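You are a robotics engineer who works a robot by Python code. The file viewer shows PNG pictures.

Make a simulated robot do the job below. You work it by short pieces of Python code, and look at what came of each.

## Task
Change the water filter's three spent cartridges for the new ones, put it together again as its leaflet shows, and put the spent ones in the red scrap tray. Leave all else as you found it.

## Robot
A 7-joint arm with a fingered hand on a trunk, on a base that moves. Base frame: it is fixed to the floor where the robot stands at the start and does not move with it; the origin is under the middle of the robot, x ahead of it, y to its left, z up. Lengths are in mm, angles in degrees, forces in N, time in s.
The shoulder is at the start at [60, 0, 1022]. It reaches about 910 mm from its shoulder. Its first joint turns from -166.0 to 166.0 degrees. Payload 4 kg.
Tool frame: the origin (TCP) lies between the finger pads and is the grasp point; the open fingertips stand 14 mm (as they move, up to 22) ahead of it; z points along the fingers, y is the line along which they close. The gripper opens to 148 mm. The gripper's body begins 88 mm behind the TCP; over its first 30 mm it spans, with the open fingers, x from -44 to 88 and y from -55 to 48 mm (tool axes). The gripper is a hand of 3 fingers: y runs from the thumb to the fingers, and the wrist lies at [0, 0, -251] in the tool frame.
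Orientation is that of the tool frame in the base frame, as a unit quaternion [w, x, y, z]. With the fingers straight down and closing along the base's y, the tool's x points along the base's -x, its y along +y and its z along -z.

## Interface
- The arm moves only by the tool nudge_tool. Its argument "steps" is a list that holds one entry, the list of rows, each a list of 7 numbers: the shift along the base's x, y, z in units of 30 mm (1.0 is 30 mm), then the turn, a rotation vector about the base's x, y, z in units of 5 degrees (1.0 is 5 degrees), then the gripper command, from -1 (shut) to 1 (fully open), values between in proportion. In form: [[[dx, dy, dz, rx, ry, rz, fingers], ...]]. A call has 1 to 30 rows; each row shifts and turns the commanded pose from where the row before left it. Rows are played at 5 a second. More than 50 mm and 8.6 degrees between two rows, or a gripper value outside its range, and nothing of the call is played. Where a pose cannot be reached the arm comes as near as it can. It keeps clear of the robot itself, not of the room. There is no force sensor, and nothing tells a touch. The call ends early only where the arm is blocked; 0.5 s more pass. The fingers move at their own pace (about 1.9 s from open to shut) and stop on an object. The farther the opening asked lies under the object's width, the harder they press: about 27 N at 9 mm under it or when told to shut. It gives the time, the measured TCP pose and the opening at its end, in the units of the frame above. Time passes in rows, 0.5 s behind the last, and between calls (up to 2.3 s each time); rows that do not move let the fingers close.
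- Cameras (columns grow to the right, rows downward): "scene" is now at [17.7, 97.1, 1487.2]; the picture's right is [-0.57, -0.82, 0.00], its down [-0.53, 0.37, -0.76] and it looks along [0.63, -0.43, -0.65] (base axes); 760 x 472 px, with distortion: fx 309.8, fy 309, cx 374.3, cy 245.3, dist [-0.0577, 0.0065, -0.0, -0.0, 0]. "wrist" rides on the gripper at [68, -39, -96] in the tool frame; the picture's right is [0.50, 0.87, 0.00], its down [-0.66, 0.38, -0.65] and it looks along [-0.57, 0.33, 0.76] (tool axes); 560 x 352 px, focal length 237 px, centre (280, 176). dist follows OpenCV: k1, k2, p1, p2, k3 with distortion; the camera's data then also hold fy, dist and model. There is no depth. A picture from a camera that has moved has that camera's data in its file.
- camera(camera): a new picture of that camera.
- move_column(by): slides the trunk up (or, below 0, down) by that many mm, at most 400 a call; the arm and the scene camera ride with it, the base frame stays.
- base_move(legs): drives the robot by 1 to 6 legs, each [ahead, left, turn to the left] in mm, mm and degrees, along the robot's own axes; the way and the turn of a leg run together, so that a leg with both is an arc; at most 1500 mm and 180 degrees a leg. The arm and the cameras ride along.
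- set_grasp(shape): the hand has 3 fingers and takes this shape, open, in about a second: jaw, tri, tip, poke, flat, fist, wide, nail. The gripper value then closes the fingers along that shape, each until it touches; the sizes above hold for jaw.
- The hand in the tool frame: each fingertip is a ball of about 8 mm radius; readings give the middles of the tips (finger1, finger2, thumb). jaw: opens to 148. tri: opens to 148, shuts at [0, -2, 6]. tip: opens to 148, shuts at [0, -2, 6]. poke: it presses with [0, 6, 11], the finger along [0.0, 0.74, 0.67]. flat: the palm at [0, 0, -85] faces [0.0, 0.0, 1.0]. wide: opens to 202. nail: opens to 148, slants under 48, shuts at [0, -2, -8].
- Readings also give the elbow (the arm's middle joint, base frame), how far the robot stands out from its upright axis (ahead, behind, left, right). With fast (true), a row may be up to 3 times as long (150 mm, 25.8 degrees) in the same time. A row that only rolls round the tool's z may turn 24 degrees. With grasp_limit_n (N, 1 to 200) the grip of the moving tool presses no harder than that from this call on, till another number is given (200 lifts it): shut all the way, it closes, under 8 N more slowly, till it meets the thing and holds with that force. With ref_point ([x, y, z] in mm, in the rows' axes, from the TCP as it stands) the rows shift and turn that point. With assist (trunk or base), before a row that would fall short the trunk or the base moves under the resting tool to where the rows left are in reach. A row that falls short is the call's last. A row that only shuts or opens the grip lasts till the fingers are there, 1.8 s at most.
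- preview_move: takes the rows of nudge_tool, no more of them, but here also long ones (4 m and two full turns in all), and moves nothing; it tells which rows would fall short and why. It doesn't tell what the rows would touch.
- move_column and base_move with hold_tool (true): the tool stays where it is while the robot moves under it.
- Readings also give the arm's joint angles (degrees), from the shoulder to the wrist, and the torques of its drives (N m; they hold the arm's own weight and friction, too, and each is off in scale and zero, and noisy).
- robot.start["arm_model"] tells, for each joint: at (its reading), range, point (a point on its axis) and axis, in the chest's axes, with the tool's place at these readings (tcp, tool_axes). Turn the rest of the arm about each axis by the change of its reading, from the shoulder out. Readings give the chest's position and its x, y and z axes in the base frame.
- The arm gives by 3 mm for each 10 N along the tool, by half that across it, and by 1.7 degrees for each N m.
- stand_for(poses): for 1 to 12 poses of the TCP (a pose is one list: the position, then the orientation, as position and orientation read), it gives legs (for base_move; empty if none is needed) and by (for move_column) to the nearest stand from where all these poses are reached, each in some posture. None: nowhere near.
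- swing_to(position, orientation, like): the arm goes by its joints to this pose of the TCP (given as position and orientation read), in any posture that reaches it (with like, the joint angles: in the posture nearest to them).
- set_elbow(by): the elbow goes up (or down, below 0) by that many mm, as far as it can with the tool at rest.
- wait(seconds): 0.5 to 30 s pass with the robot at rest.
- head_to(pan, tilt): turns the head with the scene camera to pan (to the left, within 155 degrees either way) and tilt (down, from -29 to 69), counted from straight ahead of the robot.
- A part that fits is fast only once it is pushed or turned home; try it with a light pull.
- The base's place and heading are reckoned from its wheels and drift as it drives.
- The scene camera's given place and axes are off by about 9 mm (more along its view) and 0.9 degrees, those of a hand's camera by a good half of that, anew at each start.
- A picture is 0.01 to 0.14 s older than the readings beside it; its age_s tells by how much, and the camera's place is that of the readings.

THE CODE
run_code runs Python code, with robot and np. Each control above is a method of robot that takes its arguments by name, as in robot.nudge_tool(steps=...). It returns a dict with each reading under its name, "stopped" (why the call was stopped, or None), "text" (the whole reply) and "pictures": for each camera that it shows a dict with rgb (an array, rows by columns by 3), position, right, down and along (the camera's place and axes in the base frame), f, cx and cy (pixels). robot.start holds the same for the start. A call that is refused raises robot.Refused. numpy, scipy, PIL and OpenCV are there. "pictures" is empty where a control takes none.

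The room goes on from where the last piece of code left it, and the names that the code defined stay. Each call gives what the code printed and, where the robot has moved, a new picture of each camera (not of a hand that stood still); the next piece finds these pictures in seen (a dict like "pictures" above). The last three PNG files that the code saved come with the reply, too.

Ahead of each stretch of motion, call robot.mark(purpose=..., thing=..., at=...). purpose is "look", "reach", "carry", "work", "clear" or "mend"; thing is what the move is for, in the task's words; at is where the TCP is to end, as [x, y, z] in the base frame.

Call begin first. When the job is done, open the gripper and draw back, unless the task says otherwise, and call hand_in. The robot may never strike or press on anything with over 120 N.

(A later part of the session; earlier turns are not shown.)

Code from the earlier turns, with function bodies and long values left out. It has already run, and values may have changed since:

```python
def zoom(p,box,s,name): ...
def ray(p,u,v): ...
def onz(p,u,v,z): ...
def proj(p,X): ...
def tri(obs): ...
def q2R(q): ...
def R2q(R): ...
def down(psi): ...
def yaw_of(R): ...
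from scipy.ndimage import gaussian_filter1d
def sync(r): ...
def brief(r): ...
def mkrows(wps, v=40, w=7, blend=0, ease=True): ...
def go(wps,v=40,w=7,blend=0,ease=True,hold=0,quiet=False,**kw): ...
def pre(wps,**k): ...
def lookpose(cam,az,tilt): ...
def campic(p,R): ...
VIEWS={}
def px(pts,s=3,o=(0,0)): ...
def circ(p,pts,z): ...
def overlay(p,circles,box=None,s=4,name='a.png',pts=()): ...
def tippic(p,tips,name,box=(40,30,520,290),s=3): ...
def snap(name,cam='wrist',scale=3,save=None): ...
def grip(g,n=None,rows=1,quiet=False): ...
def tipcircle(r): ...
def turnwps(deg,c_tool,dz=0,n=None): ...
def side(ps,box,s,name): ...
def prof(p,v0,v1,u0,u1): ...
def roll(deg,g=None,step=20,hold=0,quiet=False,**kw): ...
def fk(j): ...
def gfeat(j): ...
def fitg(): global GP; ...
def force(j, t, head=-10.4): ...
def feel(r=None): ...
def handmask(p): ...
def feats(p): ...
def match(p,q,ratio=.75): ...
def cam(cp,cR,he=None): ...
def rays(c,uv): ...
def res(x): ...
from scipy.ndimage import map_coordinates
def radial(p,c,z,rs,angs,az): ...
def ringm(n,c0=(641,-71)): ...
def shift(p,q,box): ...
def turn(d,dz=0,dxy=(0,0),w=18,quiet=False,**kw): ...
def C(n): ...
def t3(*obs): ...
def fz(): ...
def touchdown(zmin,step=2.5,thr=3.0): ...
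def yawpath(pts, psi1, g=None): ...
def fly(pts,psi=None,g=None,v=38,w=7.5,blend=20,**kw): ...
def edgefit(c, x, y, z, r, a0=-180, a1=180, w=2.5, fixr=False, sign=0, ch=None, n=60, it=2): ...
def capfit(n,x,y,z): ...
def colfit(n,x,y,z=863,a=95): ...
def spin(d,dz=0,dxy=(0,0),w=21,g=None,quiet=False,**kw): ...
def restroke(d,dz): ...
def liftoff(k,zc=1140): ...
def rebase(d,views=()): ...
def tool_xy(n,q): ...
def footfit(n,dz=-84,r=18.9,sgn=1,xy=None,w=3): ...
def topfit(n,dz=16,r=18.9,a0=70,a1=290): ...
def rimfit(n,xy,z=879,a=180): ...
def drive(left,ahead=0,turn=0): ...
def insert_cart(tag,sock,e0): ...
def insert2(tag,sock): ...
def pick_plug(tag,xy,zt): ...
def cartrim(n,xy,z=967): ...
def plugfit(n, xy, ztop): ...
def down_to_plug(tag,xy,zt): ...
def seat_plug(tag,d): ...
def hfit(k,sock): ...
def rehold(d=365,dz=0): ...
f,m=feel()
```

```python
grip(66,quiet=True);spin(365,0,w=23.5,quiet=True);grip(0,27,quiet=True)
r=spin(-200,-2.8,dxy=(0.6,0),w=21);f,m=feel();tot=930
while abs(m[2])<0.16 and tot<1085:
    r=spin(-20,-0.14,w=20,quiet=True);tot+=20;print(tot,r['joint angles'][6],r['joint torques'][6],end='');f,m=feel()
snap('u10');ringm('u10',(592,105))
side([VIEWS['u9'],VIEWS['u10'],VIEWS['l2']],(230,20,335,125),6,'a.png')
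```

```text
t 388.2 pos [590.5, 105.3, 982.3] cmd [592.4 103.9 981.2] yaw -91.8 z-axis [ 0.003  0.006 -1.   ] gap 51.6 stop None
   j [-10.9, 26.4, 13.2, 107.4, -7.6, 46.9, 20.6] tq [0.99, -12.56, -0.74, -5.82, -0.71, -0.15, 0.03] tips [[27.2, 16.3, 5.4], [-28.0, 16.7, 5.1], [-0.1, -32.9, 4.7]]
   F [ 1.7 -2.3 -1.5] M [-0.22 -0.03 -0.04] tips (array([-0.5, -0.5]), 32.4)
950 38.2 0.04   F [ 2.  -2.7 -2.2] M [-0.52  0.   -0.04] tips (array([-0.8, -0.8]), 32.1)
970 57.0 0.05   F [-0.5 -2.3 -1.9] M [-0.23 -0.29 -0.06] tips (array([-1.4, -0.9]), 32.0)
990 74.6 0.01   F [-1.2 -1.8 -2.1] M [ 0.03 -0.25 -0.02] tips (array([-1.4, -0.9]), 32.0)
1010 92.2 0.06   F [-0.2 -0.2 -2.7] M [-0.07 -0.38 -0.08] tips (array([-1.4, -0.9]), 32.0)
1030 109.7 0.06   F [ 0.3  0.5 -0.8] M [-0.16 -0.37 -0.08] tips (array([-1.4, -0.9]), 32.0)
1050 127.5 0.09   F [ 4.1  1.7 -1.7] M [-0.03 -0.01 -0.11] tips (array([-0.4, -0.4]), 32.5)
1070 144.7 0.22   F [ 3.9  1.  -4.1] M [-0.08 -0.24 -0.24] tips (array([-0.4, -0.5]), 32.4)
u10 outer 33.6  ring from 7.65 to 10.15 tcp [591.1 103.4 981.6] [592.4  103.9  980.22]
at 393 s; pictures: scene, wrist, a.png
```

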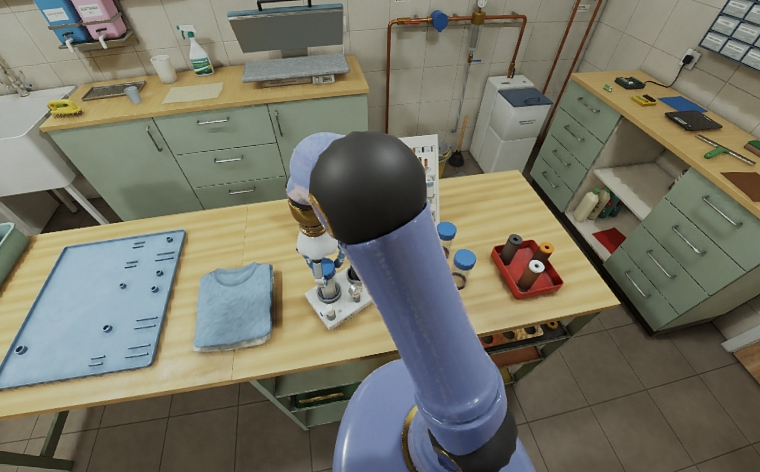

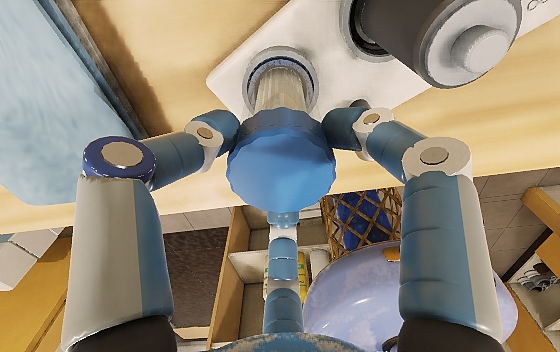

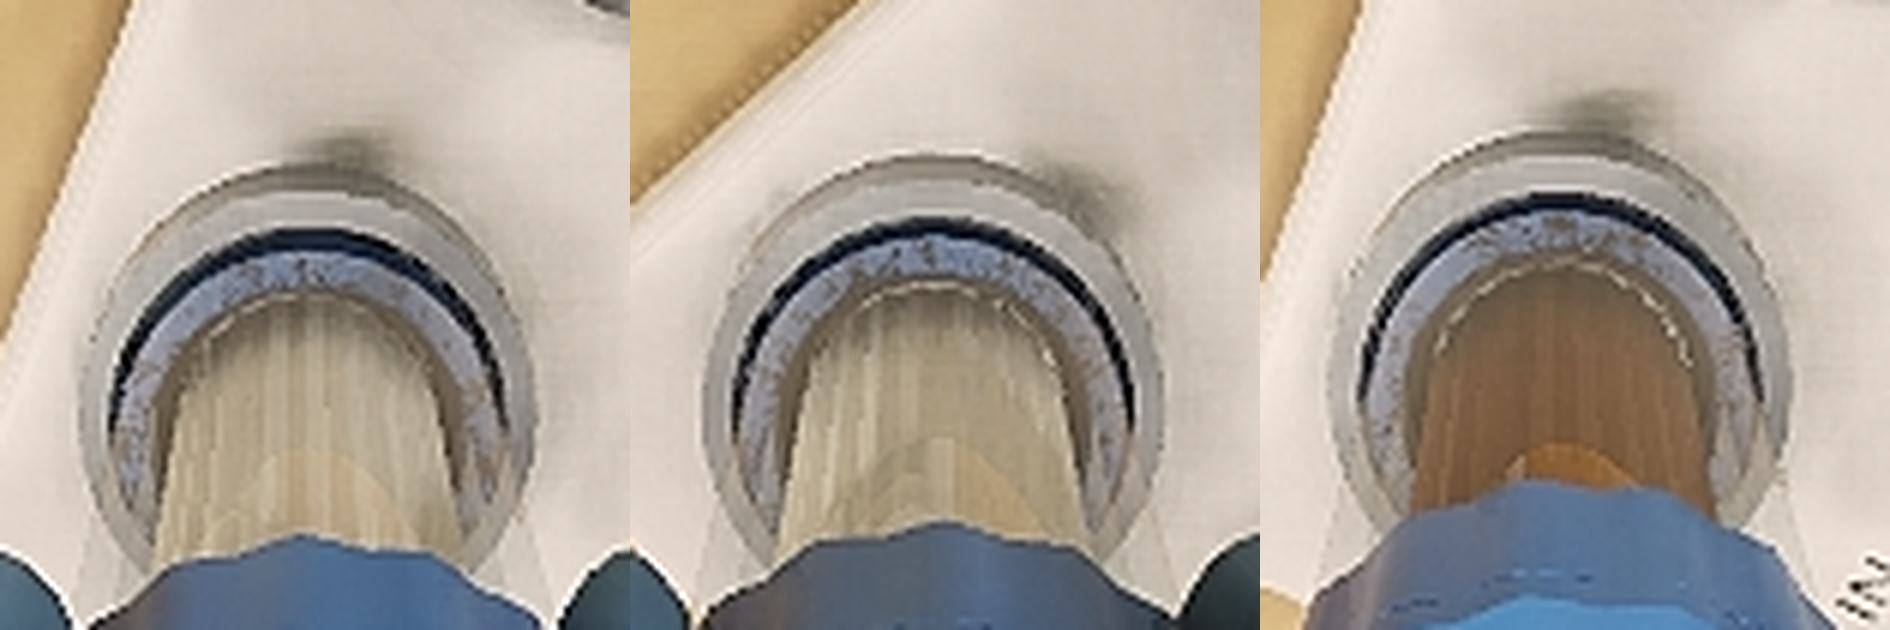

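```python
snap('su10','scene')
while abs(m[2])<0.5 and tot<1096:
    r=spin(-7,0,w=20,quiet=True);tot+=7;print(tot,r['joint angles'][6],r['joint torques'][6],end='');f,m=feel()
snap('u11');ringm('u11',(592,105));snap('su11','scene')
side([VIEWS['u10'],VIEWS['u11']],(170,20,400,230),3.5,'a.png')
side([VIEWS['su10'],VIEWS['su11']],(295,230,385,335),7,'b.png')
```

```text
1077 150.9 0.32   F [ 4.4  1.5 -3.6] M [ 0.09  0.03 -0.34] tips (array([-0.3, -0.5]), 32.4)
1084 157.3 0.43   F [ 4.1  1.1 -3.9] M [ 0.05 -0.04 -0.45] tips (array([-0.4, -0.6]), 32.4)
1091 163.3 0.56   F [ 4.5  1.3 -1.5] M [-0.07 -0.1  -0.58] tips (array([ 0.4, -0.1]), 32.8)
u11 outer 34.4  ring from 7.55 to 10.15 tcp [590.3 105.3 981.7] [592.4  103.9  980.22]
at 394 s; pictures: scene, wrist, a.png, b.png
```

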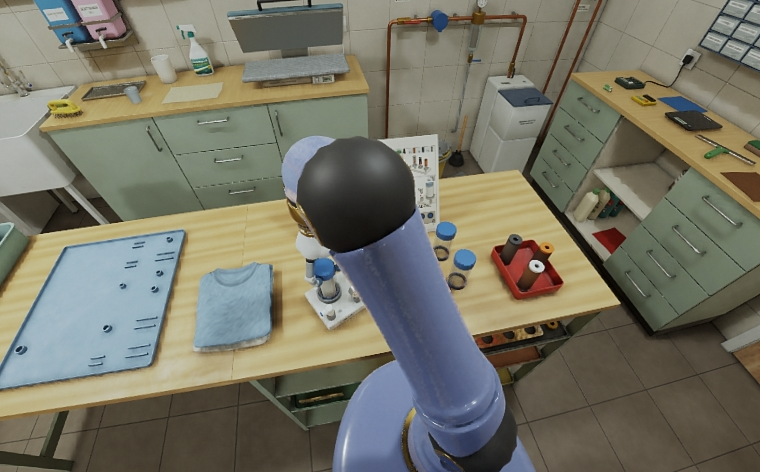

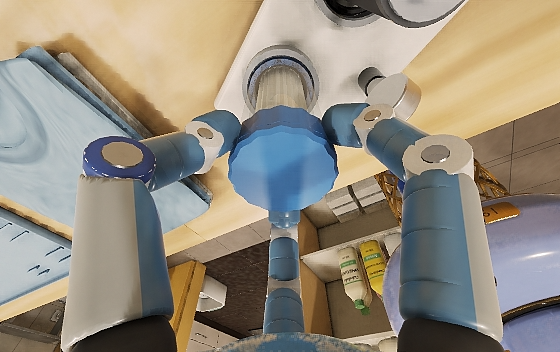

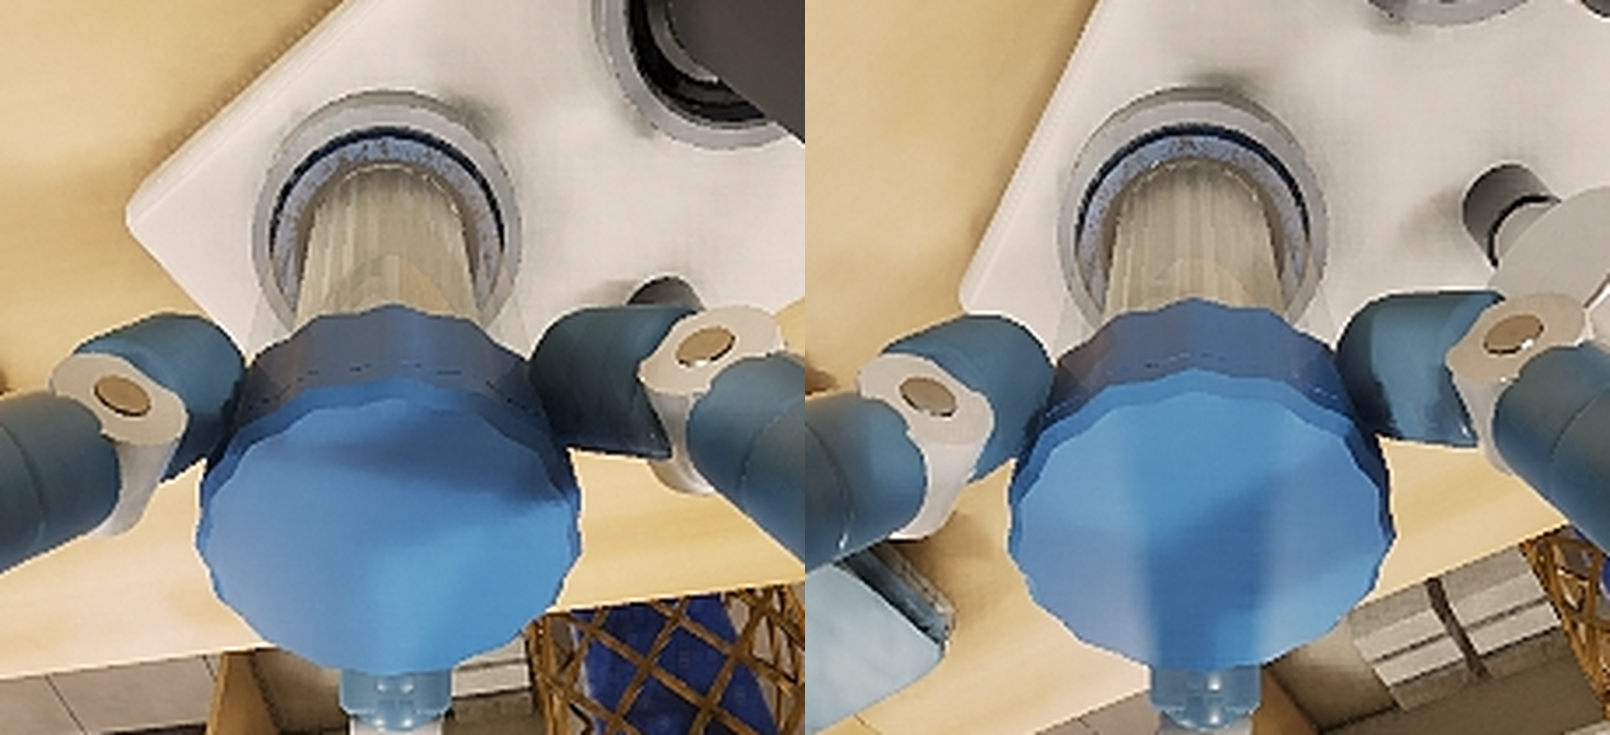

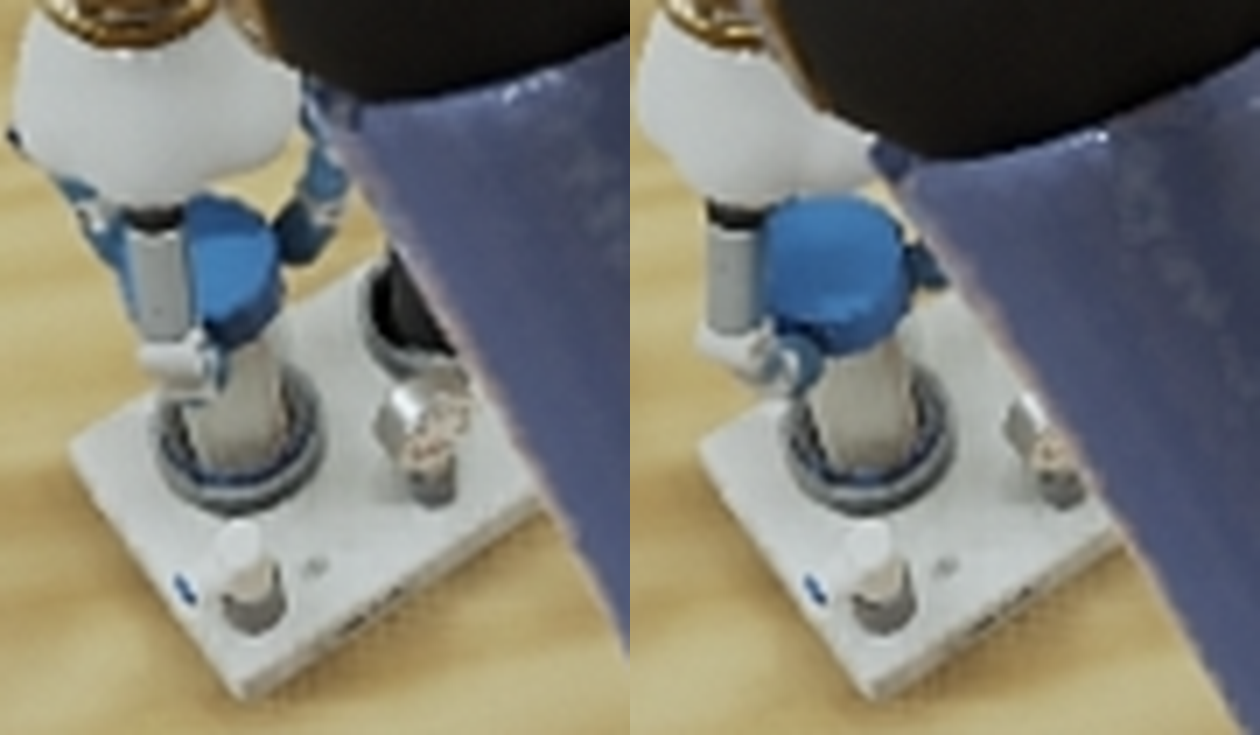

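```python
def flute(k,zc=None):
    v=VIEWS[k];c=C(k);p=v['cp'];zc=p[2]+4 if zc is None else zc
    q,e=edgefit(c,*p[:2],zc,27,75,285,w=3.5,ch=[1,0,-1]);img=c['rgb'].astype(float)
    az=np.arctan2(c['position'][1]-q[1],c['position'][0]-q[0]);an=az+np.radians(np.arange(85,275,1.));rs=np.arange(q[3]-2.5,q[3]+2.5,.05);Rr=[]
    for a in an:
        uv=proj(c,np.stack([q[0]+rs*np.cos(a),q[1]+rs*np.sin(a),np.full(len(rs),zc)],1))
        I=np.stack([map_coordinates(img[...,j],[uv[:,1],uv[:,0]],order=1,mode='nearest') for j in range(3)],1)
        g=np.gradient(gaussian_filter1d(I,4,axis=0,mode='nearest'),axis=0)@np.array([1,0,-1.]);Rr.append(rs[np.argmax(g)])
    Rr=np.array(Rr);Rr=np.clip(Rr-gaussian_filter1d(Rr,12,mode='nearest'),-.8,.8)
    amp={n:np.mean(Rr*np.exp(1j*n*an)) for n in range(12,21)};n=max(amp,key=lambda n:abs(amp[n]))
    return n,round(abs(amp[n]),2),round(np.degrees(np.angle(amp[16]))/16%22.5,1),round(np.degrees(np.angle(amp[14]))/14%(360/14),1)
for k in ('a3','a4','m2','l2','l3','l5','u6','u8','u9','u10','u11'): print(k,flute(k))
side([VIEWS['l2'],VIEWS['u11']],(200,20,380,225),4.5,'a.png')
```

```text
a3 (16, np.float64(0.18), np.float64(3.6), np.float64(12.0))
a4 (16, np.float64(0.19), np.float64(3.3), np.float64(8.7))
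m2 (16, np.float64(0.2), np.float64(3.9), np.float64(16.4))
l2 (16, np.float64(0.2), np.float64(4.7), np.float64(22.0))
l3 (16, np.float64(0.19), np.float64(4.6), np.float64(19.5))
l5 (16, np.float64(0.2), np.float64(0.1), np.float64(19.1))
u6 (16, np.float64(0.19), np.float64(9.6), np.float64(9.3))
u8 (16, np.float64(0.19), np.float64(4.2), np.float64(22.2))
u9 (16, np.float64(0.21), np.float64(0.4), np.float64(23.0))
u10 (16, np.float64(0.18), np.float64(21.3), np.float64(16.2))
u11 (16, np.float64(0.21), np.float64(4.7), np.float64(20.3))
at 394 s; pictures: a.png
```

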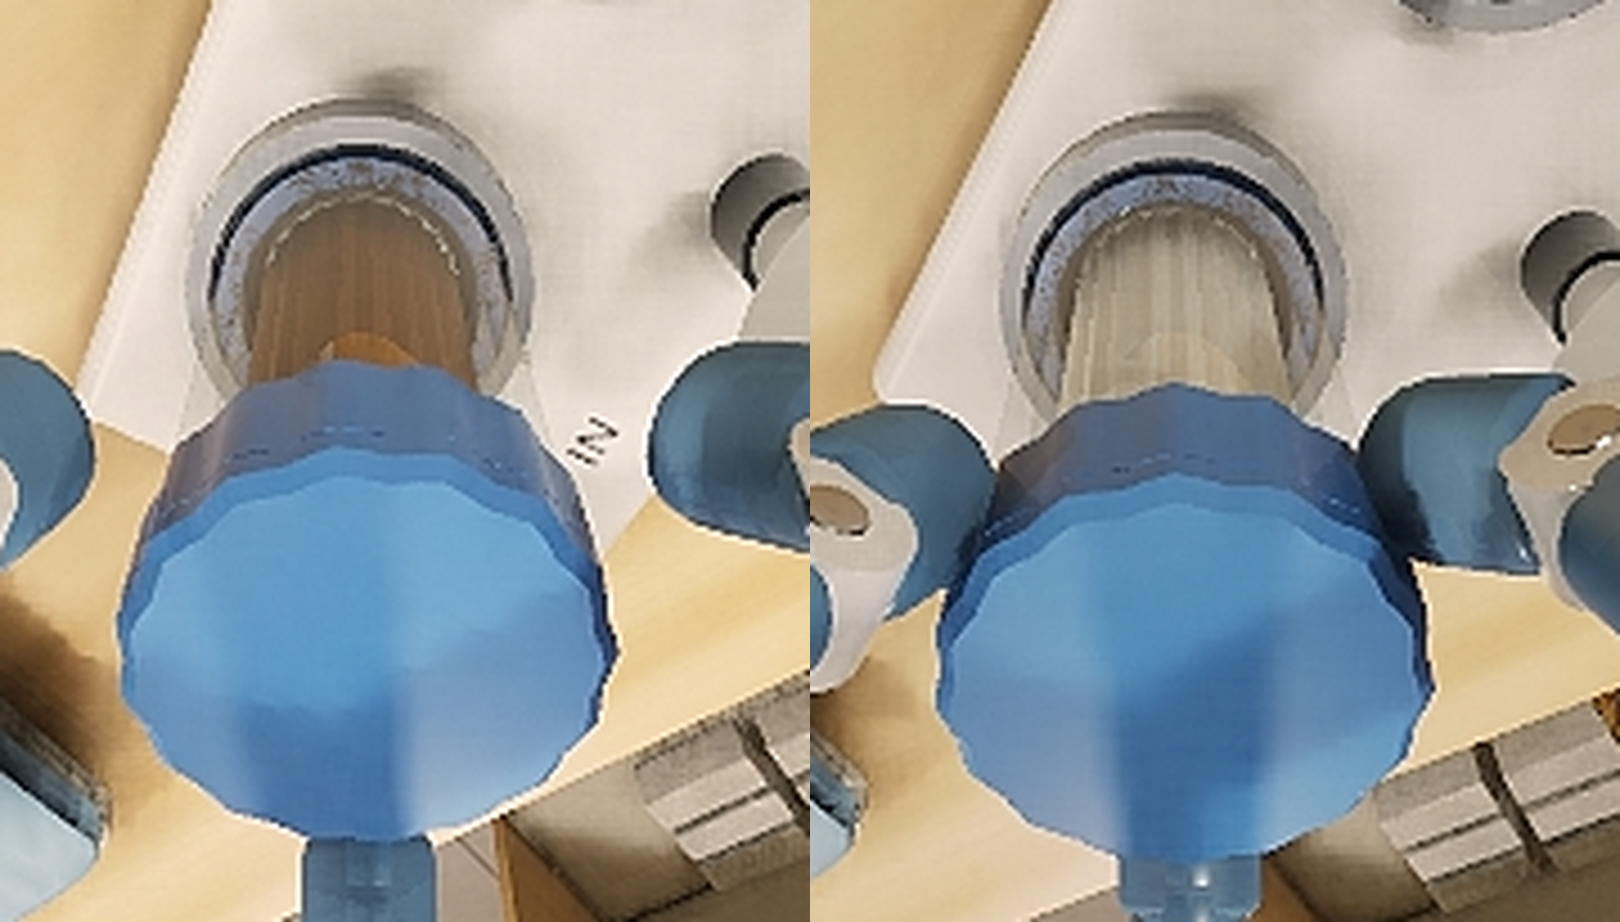

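```python
r=spin(-6,0,w=20,quiet=True);tot+=6;print(tot,r['joint angles'][6],r['joint torques'][6],end='');f,m=feel()
snap('u12');print(flute('u12'));snap('su12','scene')
side([VIEWS['su11'],VIEWS['su12']],(295,230,385,335),7,'b.png')
```

```text
1097 168.0 0.65   F [ 5.5 -0.1 -1.3] M [-0.22  0.01 -0.66] tips (array([ 0.4, -0.1]), 32.8)
(16, np.float64(0.23), np.float64(21.3), np.float64(20.5))
at 395 s; pictures: scene, wrist, b.png
```

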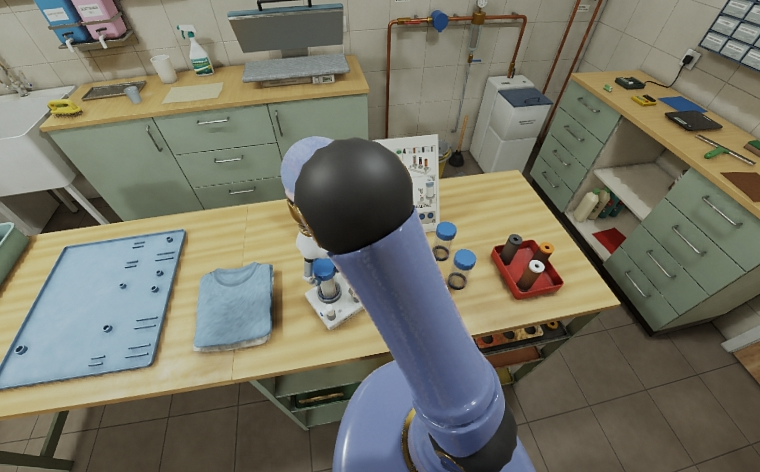

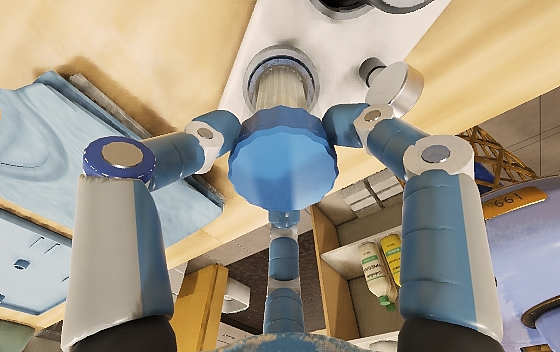

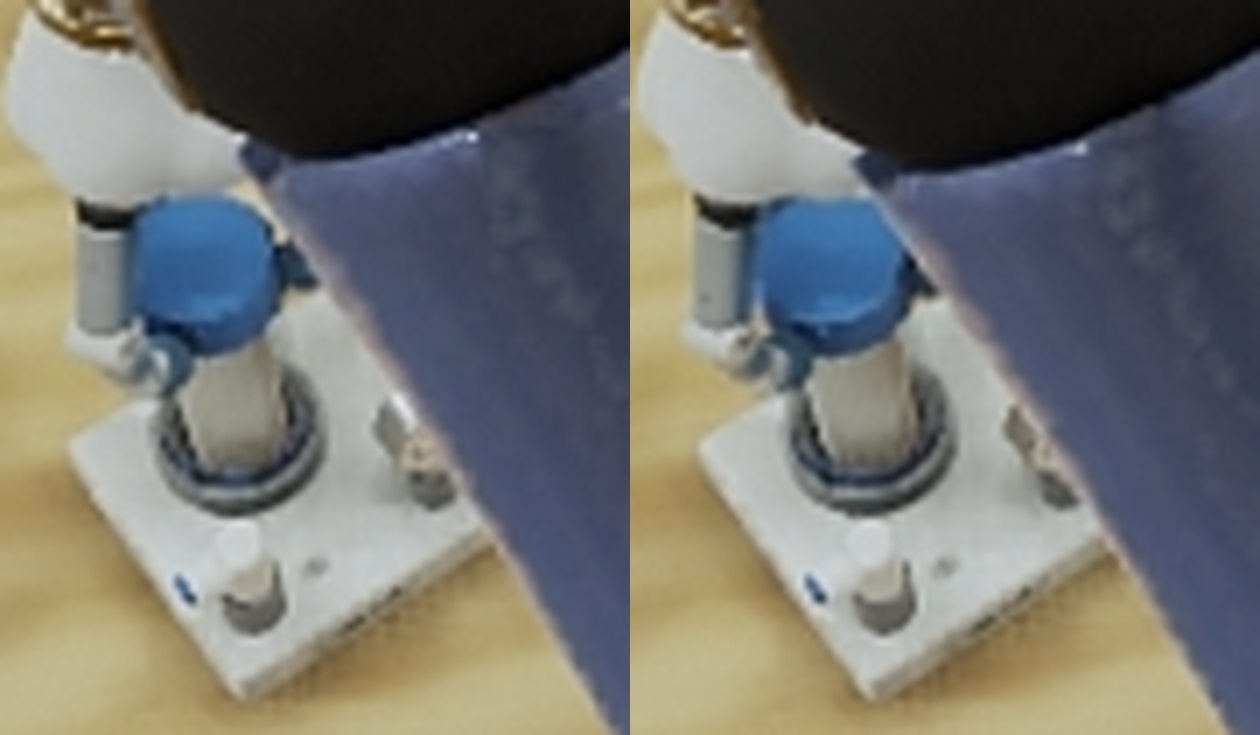

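```python
robot.mark(purpose="clear",thing="left housing",at=[592.4,103.9,1025])
grip(70,quiet=True);snap('u13');print(flute('u13'));ringm('u13',(592,105))
robot.mark(purpose="reach",thing="middle housing",at=[507,-247,953])
r=fly([(592.4,103.9,1030),(565,10,1062),(520,-190,1058),(507,-245,1022),(507,-247,992)],psi=45,g=[70,74,74,74,74],v=32,w=21,blend=18)
print(r["joints allow a turn about the tool's z of"])
snap('v1');q,e=capfit('v1',507,-247,956.5);print(q,e)
c=C('v1');q2,e2=edgefit(c,507,-247,838,27,-80,80,w=5);print('foot',q2,e2)
overlay(c,[(*q,),(*q2,)],(190,0,380,230),4,'a.png')
```

```text
(16, np.float64(0.2), np.float64(0.3), np.float64(21.2))
u13 outer 32.9  ring from 7.45 to 10.10 tcp [591.5 105.1 981.7] [592.4  103.9  980.22]
t 400.0 pos [505.7, -247.6, 993.5] cmd [ 507. -247.  992.] yaw 45.8 z-axis [-0.006 -0.    -1.   ] gap 72.6 stop None
   j [33.6, 23.6, 7.6, 109.0, -4.4, 47.8, -168.5] tq [0.11, -12.89, 0.05, -5.34, 0.03, 0.1, -0.05] tips [[38.2, 22.2, 5.5], [-39.1, 22.1, 5.7], [0.1, -45.6, 5.8]]
[360.0, -50.0]
[ 506.63 -246.73  956.5    27.3 ] 0.28
foot [ 507.69 -245.23  838.     26.66] 0.53
at 400 s; pictures: scene, wrist, a.png
```

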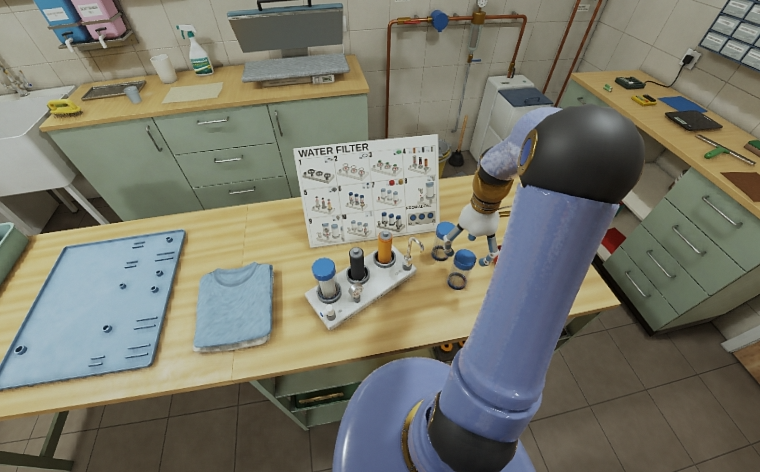

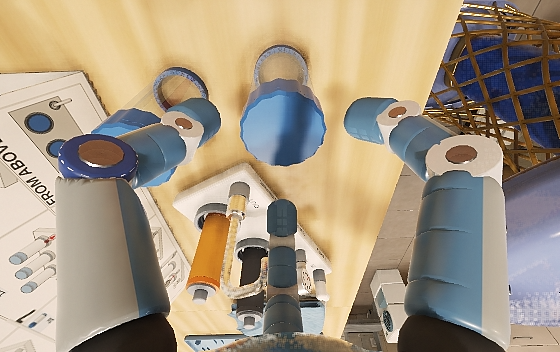

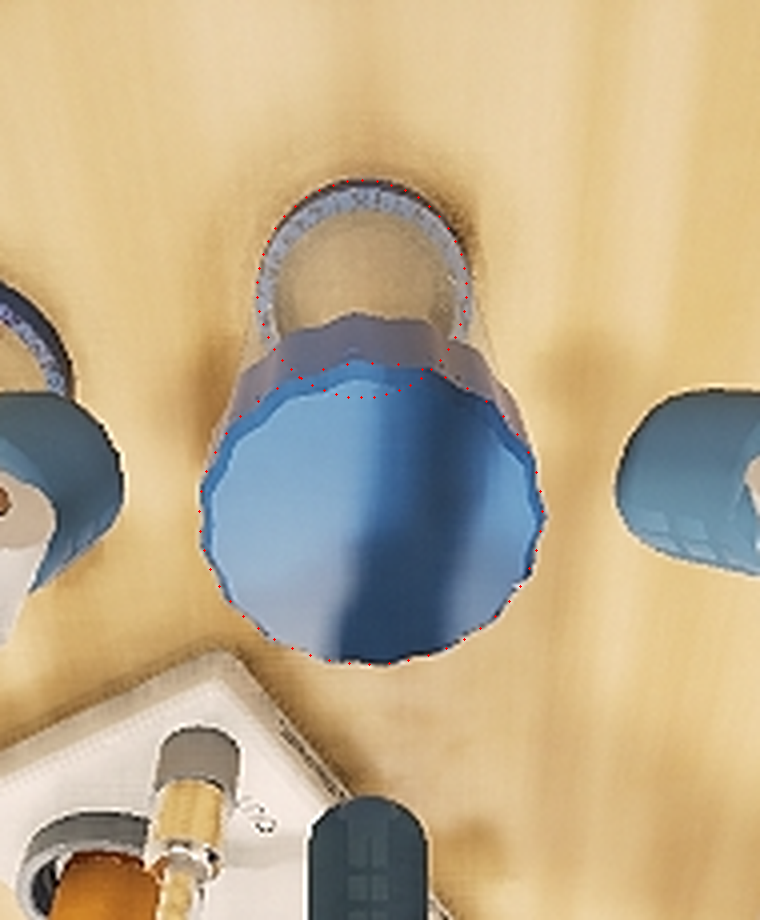

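```python
r=go([([507.2,-245.8,975],None,72),([507.2,-245.8,952.5],None,68)],v=10);feel();snap('v2')
q,e=capfit('v2',507,-246,956.5);print(q,e,tool_xy('v2',q))
if np.abs(tool_xy('v2',q)).max()<2.5:
    grip(0,27);feel();snap('v3')
    robot.mark(purpose="carry",thing="middle housing",at=[617,13,990])
    r=fly([(507.2,-245.8,1020),(515,-222,1125),(555,-130,1152),(610,-5,1135),(616.7,12.3,1120)],psi=94,v=34,w=7.5,blend=25)
    print(r["joints allow a turn about the tool's z of"]);feel()
    snap('v4');ring,inner,col=hfit('v4',(618,13));side([VIEWS['u4'],VIEWS['v4']],(220,0,350,140),6,'a.png')
```

```text
t 401.7 pos [506.4, -245.3, 952.9] cmd [ 507.2 -245.8  952.5] yaw 45.6 z-axis [-0.006 -0.    -1.   ] gap 67.9 stop None
   j [38.8, 28.2, 14.4, 111.1, -10.5, 42.1, -163.0] tq [-0.13, -13.17, 0.68, -4.9, 0.05, -0.08, -0.05] tips [[36.2, 21.4, 5.6], [-36.2, 21.5, 5.6], [0.4, -42.8, 5.8]]
   F [-0.5  0.4 -0.6] M [-0.02 -0.28  0.03] tips (array([-0. , -0.5]), 42.3)
[ 506.69 -247.9   956.5    27.07] 0.23 [ 1.8 -1.1]
t 403.0 pos [506.7, -245.1, 952.6] cmd [ 507.2 -245.8  952.5] yaw 45.6 z-axis [-0.006 -0.    -1.   ] gap 51.3 stop None
   j [38.8, 28.2, 14.4, 111.1, -10.5, 42.1, -163.0] tq [-0.35, -13.52, 0.49, -5.38, -0.07, 0.02, -0.01] tips [[28.4, 18.6, 6.8], [-26.4, 16.1, 4.7], [0.6, -31.8, 4.9]]
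   F [-0.3  0.1  0.6] M [-0.08 -0.06 -0.01] tips (array([1.8, 0.4]), 32.2)
t 406.5 pos [617.5, 11.2, 1122.3] cmd [ 616.7   12.3 1120. ] yaw 94.6 z-axis [ 0.002 -0.004 -1.   ] gap 51.2 stop None
   j [33.9, 28.8, 60.6, 91.8, -26.1, 74.6, -163.0] tq [0.07, -11.95, 2.45, -6.1, 0.02, -0.07, -0.05] tips [[30.2, 17.1, 6.3], [-26.4, 16.1, 4.7], [0.6, -31.8, 4.9]]
[360.0, -40.0]
   F [-0.3 -0.3  0.6] M [ 0.15 -0.13  0.03] tips (array([2.2, 0.7]), 32.5)
v4 [ 616.7   12.3 1120. ] ring [ 617.58   10.43 1013.     26.32] 0.69 inner [ 616.95   12.11 1013.     21.65] 0.35 collar [614.3   13.02 879.5   27.86] 0.21  collar-inner [-2.7  0.9] tool [ 0.2 -0.2] [-0.9  2.3]
at 406 s; pictures: scene, wrist, a.png
```

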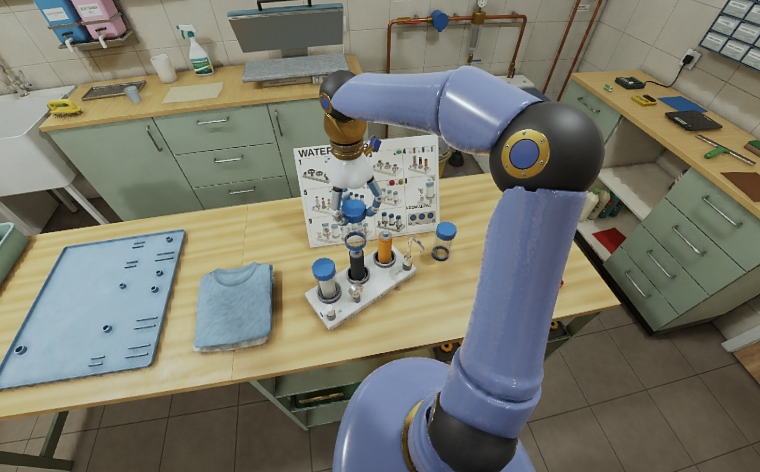

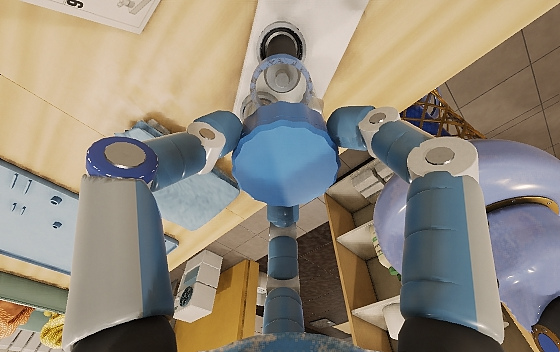

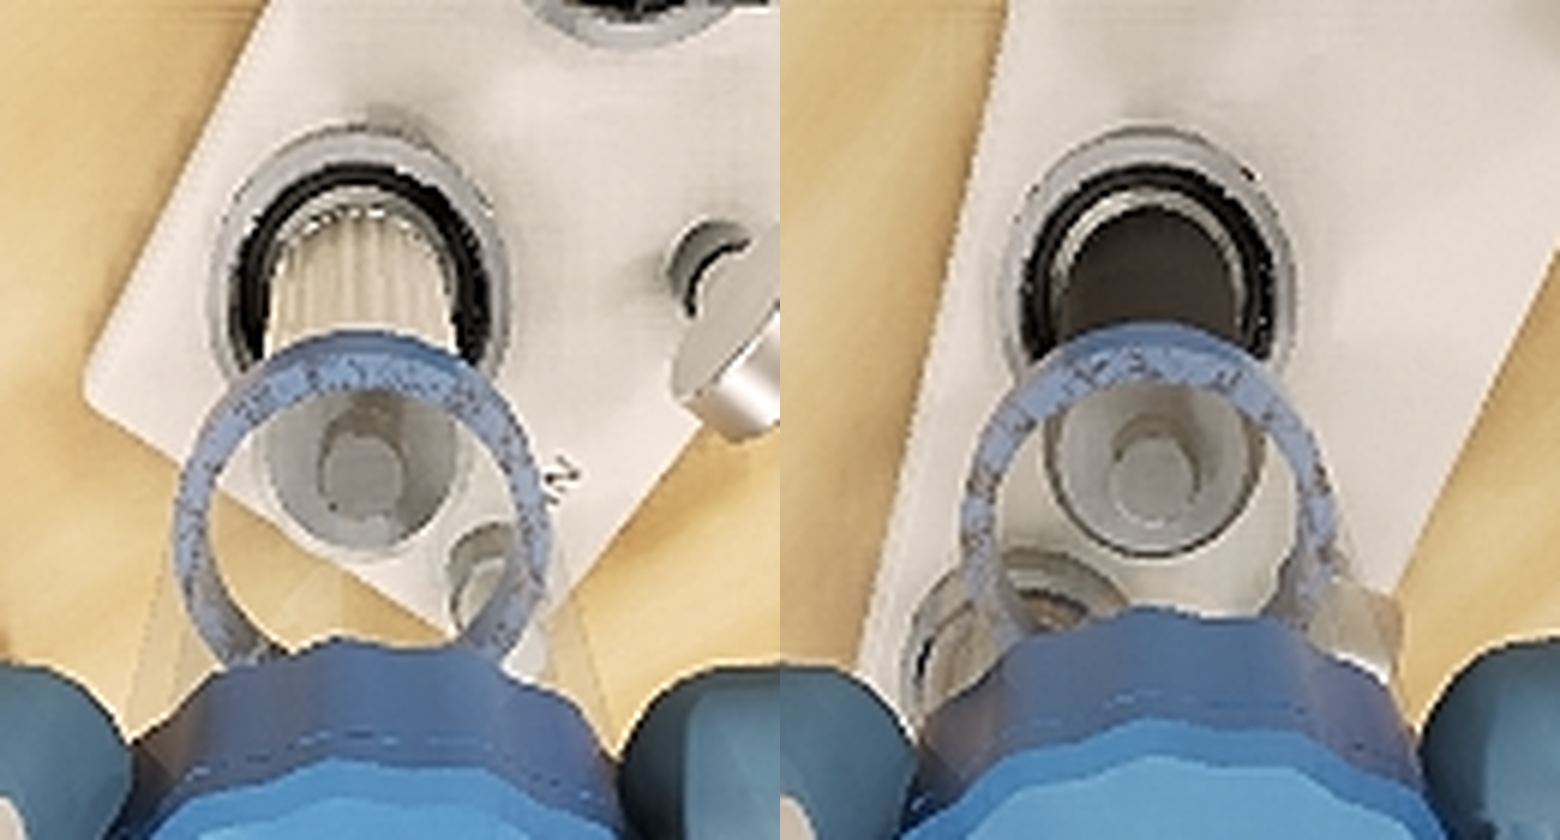

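```python
t=[614.5,12.4]
r=go([([*t,1102],None,None),([*t,1072],None,None)],v=10);f,m=feel()
if f[2]>-4:
    r=go([([*t,1000],None,None)],v=14);f,m=feel()
snap('v5');hfit('v5',(616,13));side([VIEWS['u5'],VIEWS['v5']],(230,20,335,125),8,'a.png')
```

```text
t 408.3 pos [614.0, 12.0, 1072.9] cmd [ 614.5   12.4 1072. ] yaw 94.6 z-axis [ 0.003 -0.003 -1.   ] gap 51.2 stop None
   j [33.4, 30.9, 58.6, 98.3, -28.7, 67.0, -160.6] tq [-0.01, -12.21, 2.5, -6.23, -0.02, 0.01, -0.02] tips [[30.2, 17.1, 6.3], [-26.4, 16.1, 4.7], [0.6, -31.8, 4.9]]
   F [ 0.1 -0.4  1.1] M [0.12 0.02 0.  ] tips (array([2.2, 0.7]), 32.5)
t 410.3 pos [613.5, 13.1, 999.2] cmd [ 614.5   12.4 1000. ] yaw 94.6 z-axis [ 0.003 -0.003 -1.   ] gap 51.0 stop None
   j [29.7, 36.6, 53.3, 103.7, -34.7, 57.5, -155.9] tq [-0.26, -13.0, 2.62, -5.67, -0.1, -0.02, -0.01] tips [[30.2, 17.1, 6.3], [-26.4, 16.1, 4.7], [0.6, -31.8, 4.9]]
   F [ 0.6 -0.1 -0.1] M [-0.02  0.07 -0.01] tips (array([2.2, 0.7]), 32.5)
v5 [ 614.5   12.4 1000. ] ring [615.12  11.13 893.    27.16] 0.27 inner [613.32  13.57 893.    23.27] 0.17 collar [615.6   12.49 879.5   28.81] 0.1  collar-inner [ 2.3 -1.1] tool [-1.2  1.1] [-0.  -1.1]
at 410 s; pictures: scene, wrist, a.png
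```

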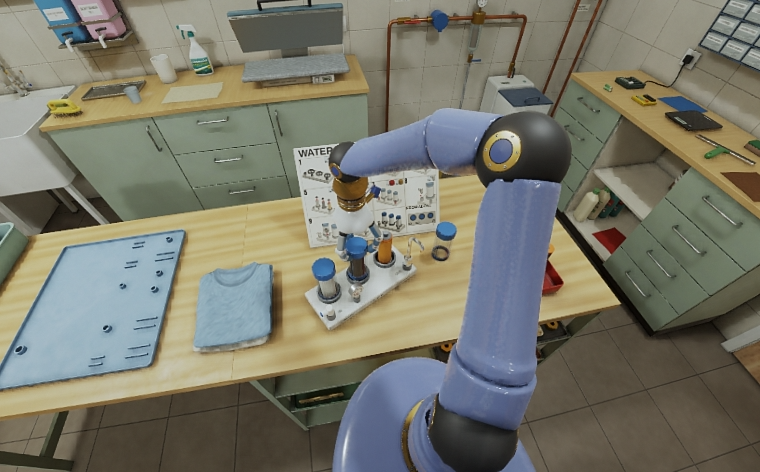

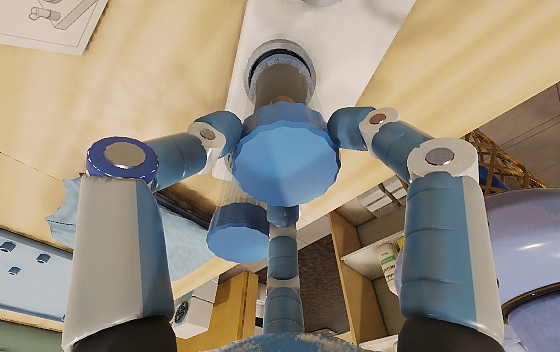

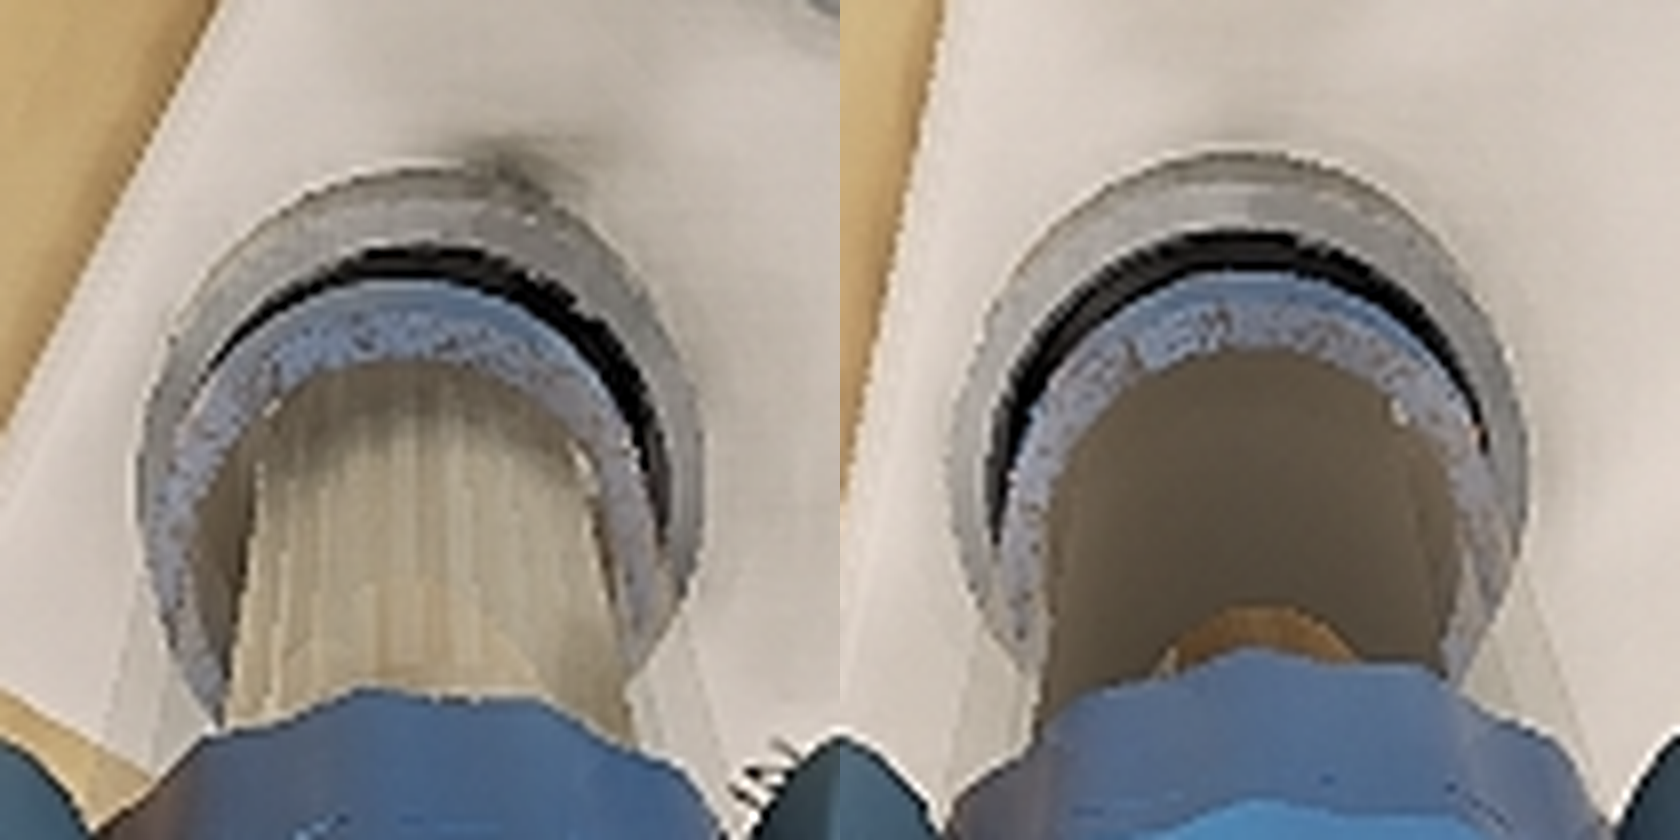

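```python
t=[616.3,12.5]
r=go([([*t,997.5],None,None),([*t,991],None,None)],v=3.5,ease=False);f,m=feel()
if f[2]>-3.5: print(touchdown(985,step=2,thr=2.5))
f,m=feel();snap('v6');ringm('v6',(616.5,12.5));side([VIEWS['u6'],VIEWS['v6']],(230,20,335,125),8,'a.png');print(flute('v6'))
```

```text
t 411.4 pos [615.8, 14.8, 991.6] cmd [616.3  12.5 991. ] yaw 94.8 z-axis [ 0.004 -0.004 -1.   ] gap 51.0 stop None
   j [29.1, 37.6, 52.5, 103.7, -35.6, 56.7, -155.5] tq [1.14, -13.68, 1.66, -5.35, -0.84, 0.7, 0.07] tips [[28.8, 17.2, 5.4], [-27.5, 15.8, 5.1], [0.6, -31.8, 4.9]]
   F [-0.8 -2.7  0.5] M [-0.43 -0.09 -0.08] tips (array([1. , 0.6]), 32.4)
  z 989.0 [615.9, 14.8, 991.4] [-0.2 -1.8 -3.3]
True
   F [-0.2 -1.8 -3.3] M [-0.51 -0.07 -0.09] tips (array([1. , 0.6]), 32.4)
v6 outer 33.3  ring from 7.55 to 11.70 tcp [615.9  14.8 991.4] [616.3  12.5 989. ]
(16, np.float64(0.2), np.float64(15.4), np.float64(1.0))
at 412 s; pictures: scene, wrist, a.png
```

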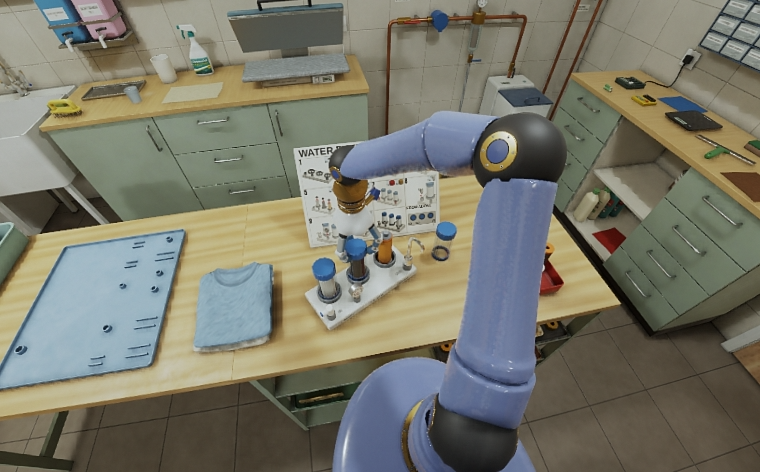

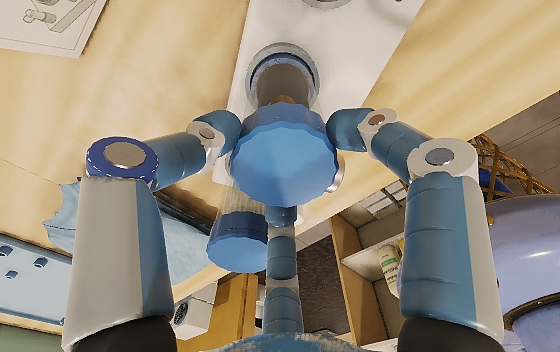

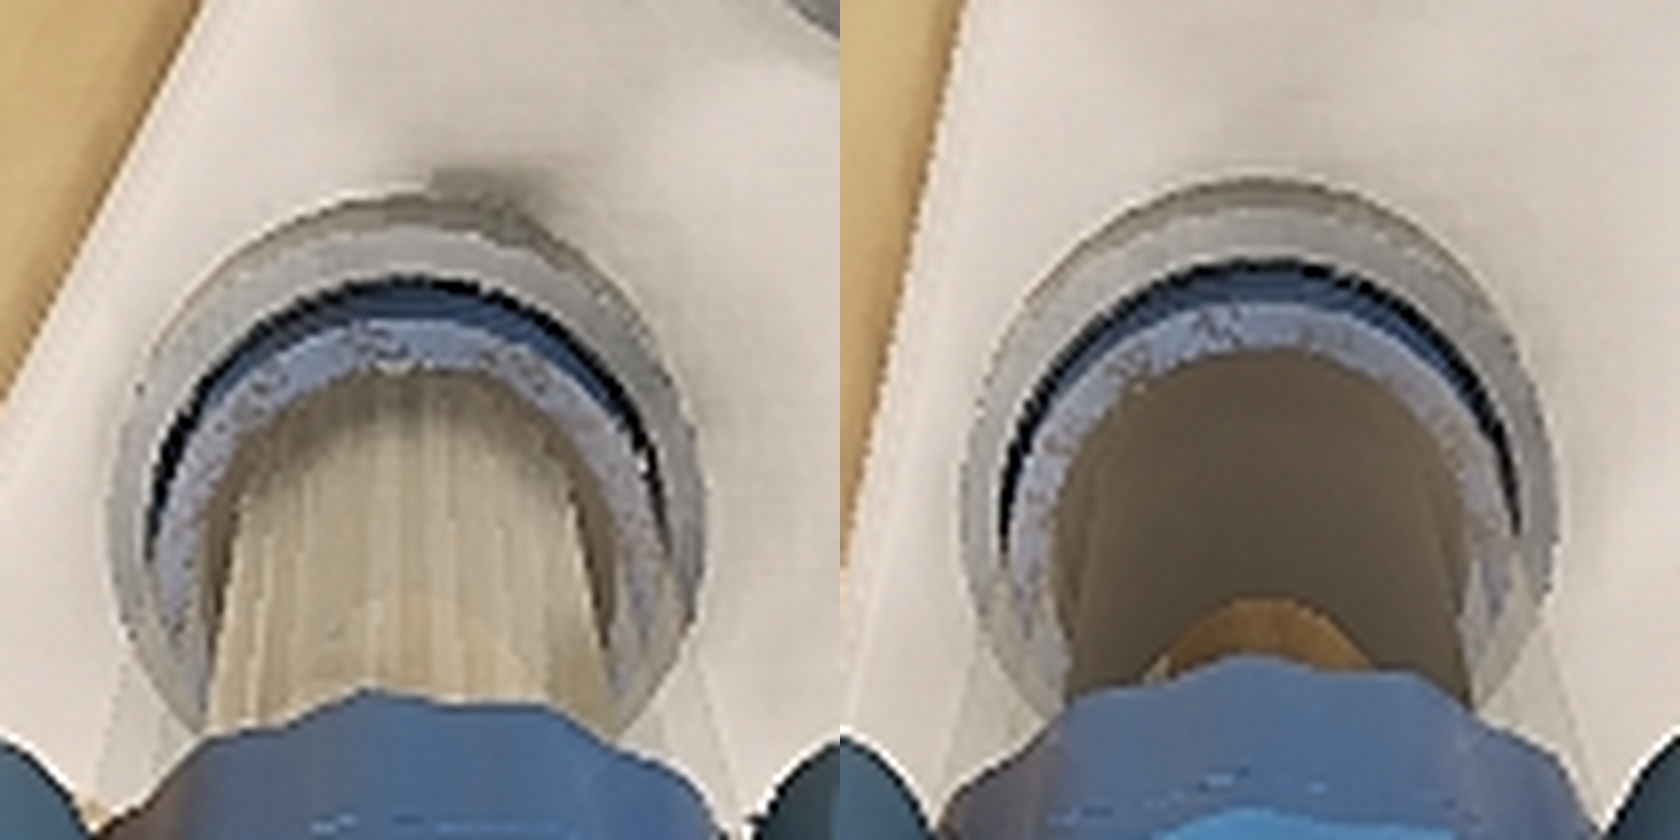

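```python
robot.mark(purpose="work",thing="middle housing",at=[616.3,13.3,982])
r=spin(-367,-2.3,dxy=(0,0.8),w=21);f,m=feel();snap('v7');ringm('v7',(616.5,12.5))
assert abs(m[2])<0.16 and np.linalg.norm(f)<9
rehold(367);feel()
r=spin(-367,-3.2,w=21);f,m=feel();snap('v8');ringm('v8',(616.5,12.5))
side([VIEWS['v6'],VIEWS['v7'],VIEWS['v8']],(230,20,335,125),6,'a.png');print(flute('v7'),flute('v8'))
```

```text
t 415.9 pos [615.5, 13.2, 988.3] cmd [616.3  13.3 986.7] yaw 87.4 z-axis [ 0.004 -0.002 -1.   ] gap 51.4 stop None
   j [-33.1, 30.2, -30.1, 103.6, 19.0, 51.0, 167.9] tq [0.76, -11.66, -2.35, -4.78, -0.88, -0.01, 0.02] tips [[28.8, 17.2, 5.4], [-26.5, 16.5, 5.0], [0.6, -31.8, 4.9]]
   F [-0.3 -2.2 -2.5] M [-0.43  0.14 -0.03] tips (array([1.4, 0.4]), 32.2)
v7 outer 33.0  ring from 7.60 to 11.00 tcp [615.5  13.2 988.3] [616.3  13.3 986.7]
   F [ 1.3 -1.1  0.2] M [-0.08  0.2   0.01] tips (array([-1.2,  0.3]), 32.9)
t 426.6 pos [614.6, 10.2, 985.8] cmd [616.3  13.3 983.5] yaw 87.2 z-axis [ 0.001 -0.001 -1.   ] gap 51.3 stop None
   j [-34.3, 31.0, -31.8, 104.1, 20.5, 50.6, 166.6] tq [-0.19, -12.02, -1.0, -4.16, 0.11, 0.52, 0.03] tips [[27.8, 16.0, 4.9], [-29.6, 16.9, 4.9], [0.1, -33.2, 5.0]]
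   F [-1.6  0.4 -2.9] M [ 0.16  0.01 -0.05] tips (array([-1.2, -0.1]), 33.1)
v8 outer 31.3  ring from 7.60 to 10.65 tcp [614.6  10.2 985.8] [616.3  13.3 983.5]
(16, np.float64(0.19), np.float64(8.6), np.float64(11.1)) (16, np.float64(0.18), np.float64(1.0), np.float64(0.2))
at 427 s; pictures: scene, wrist, a.png
```

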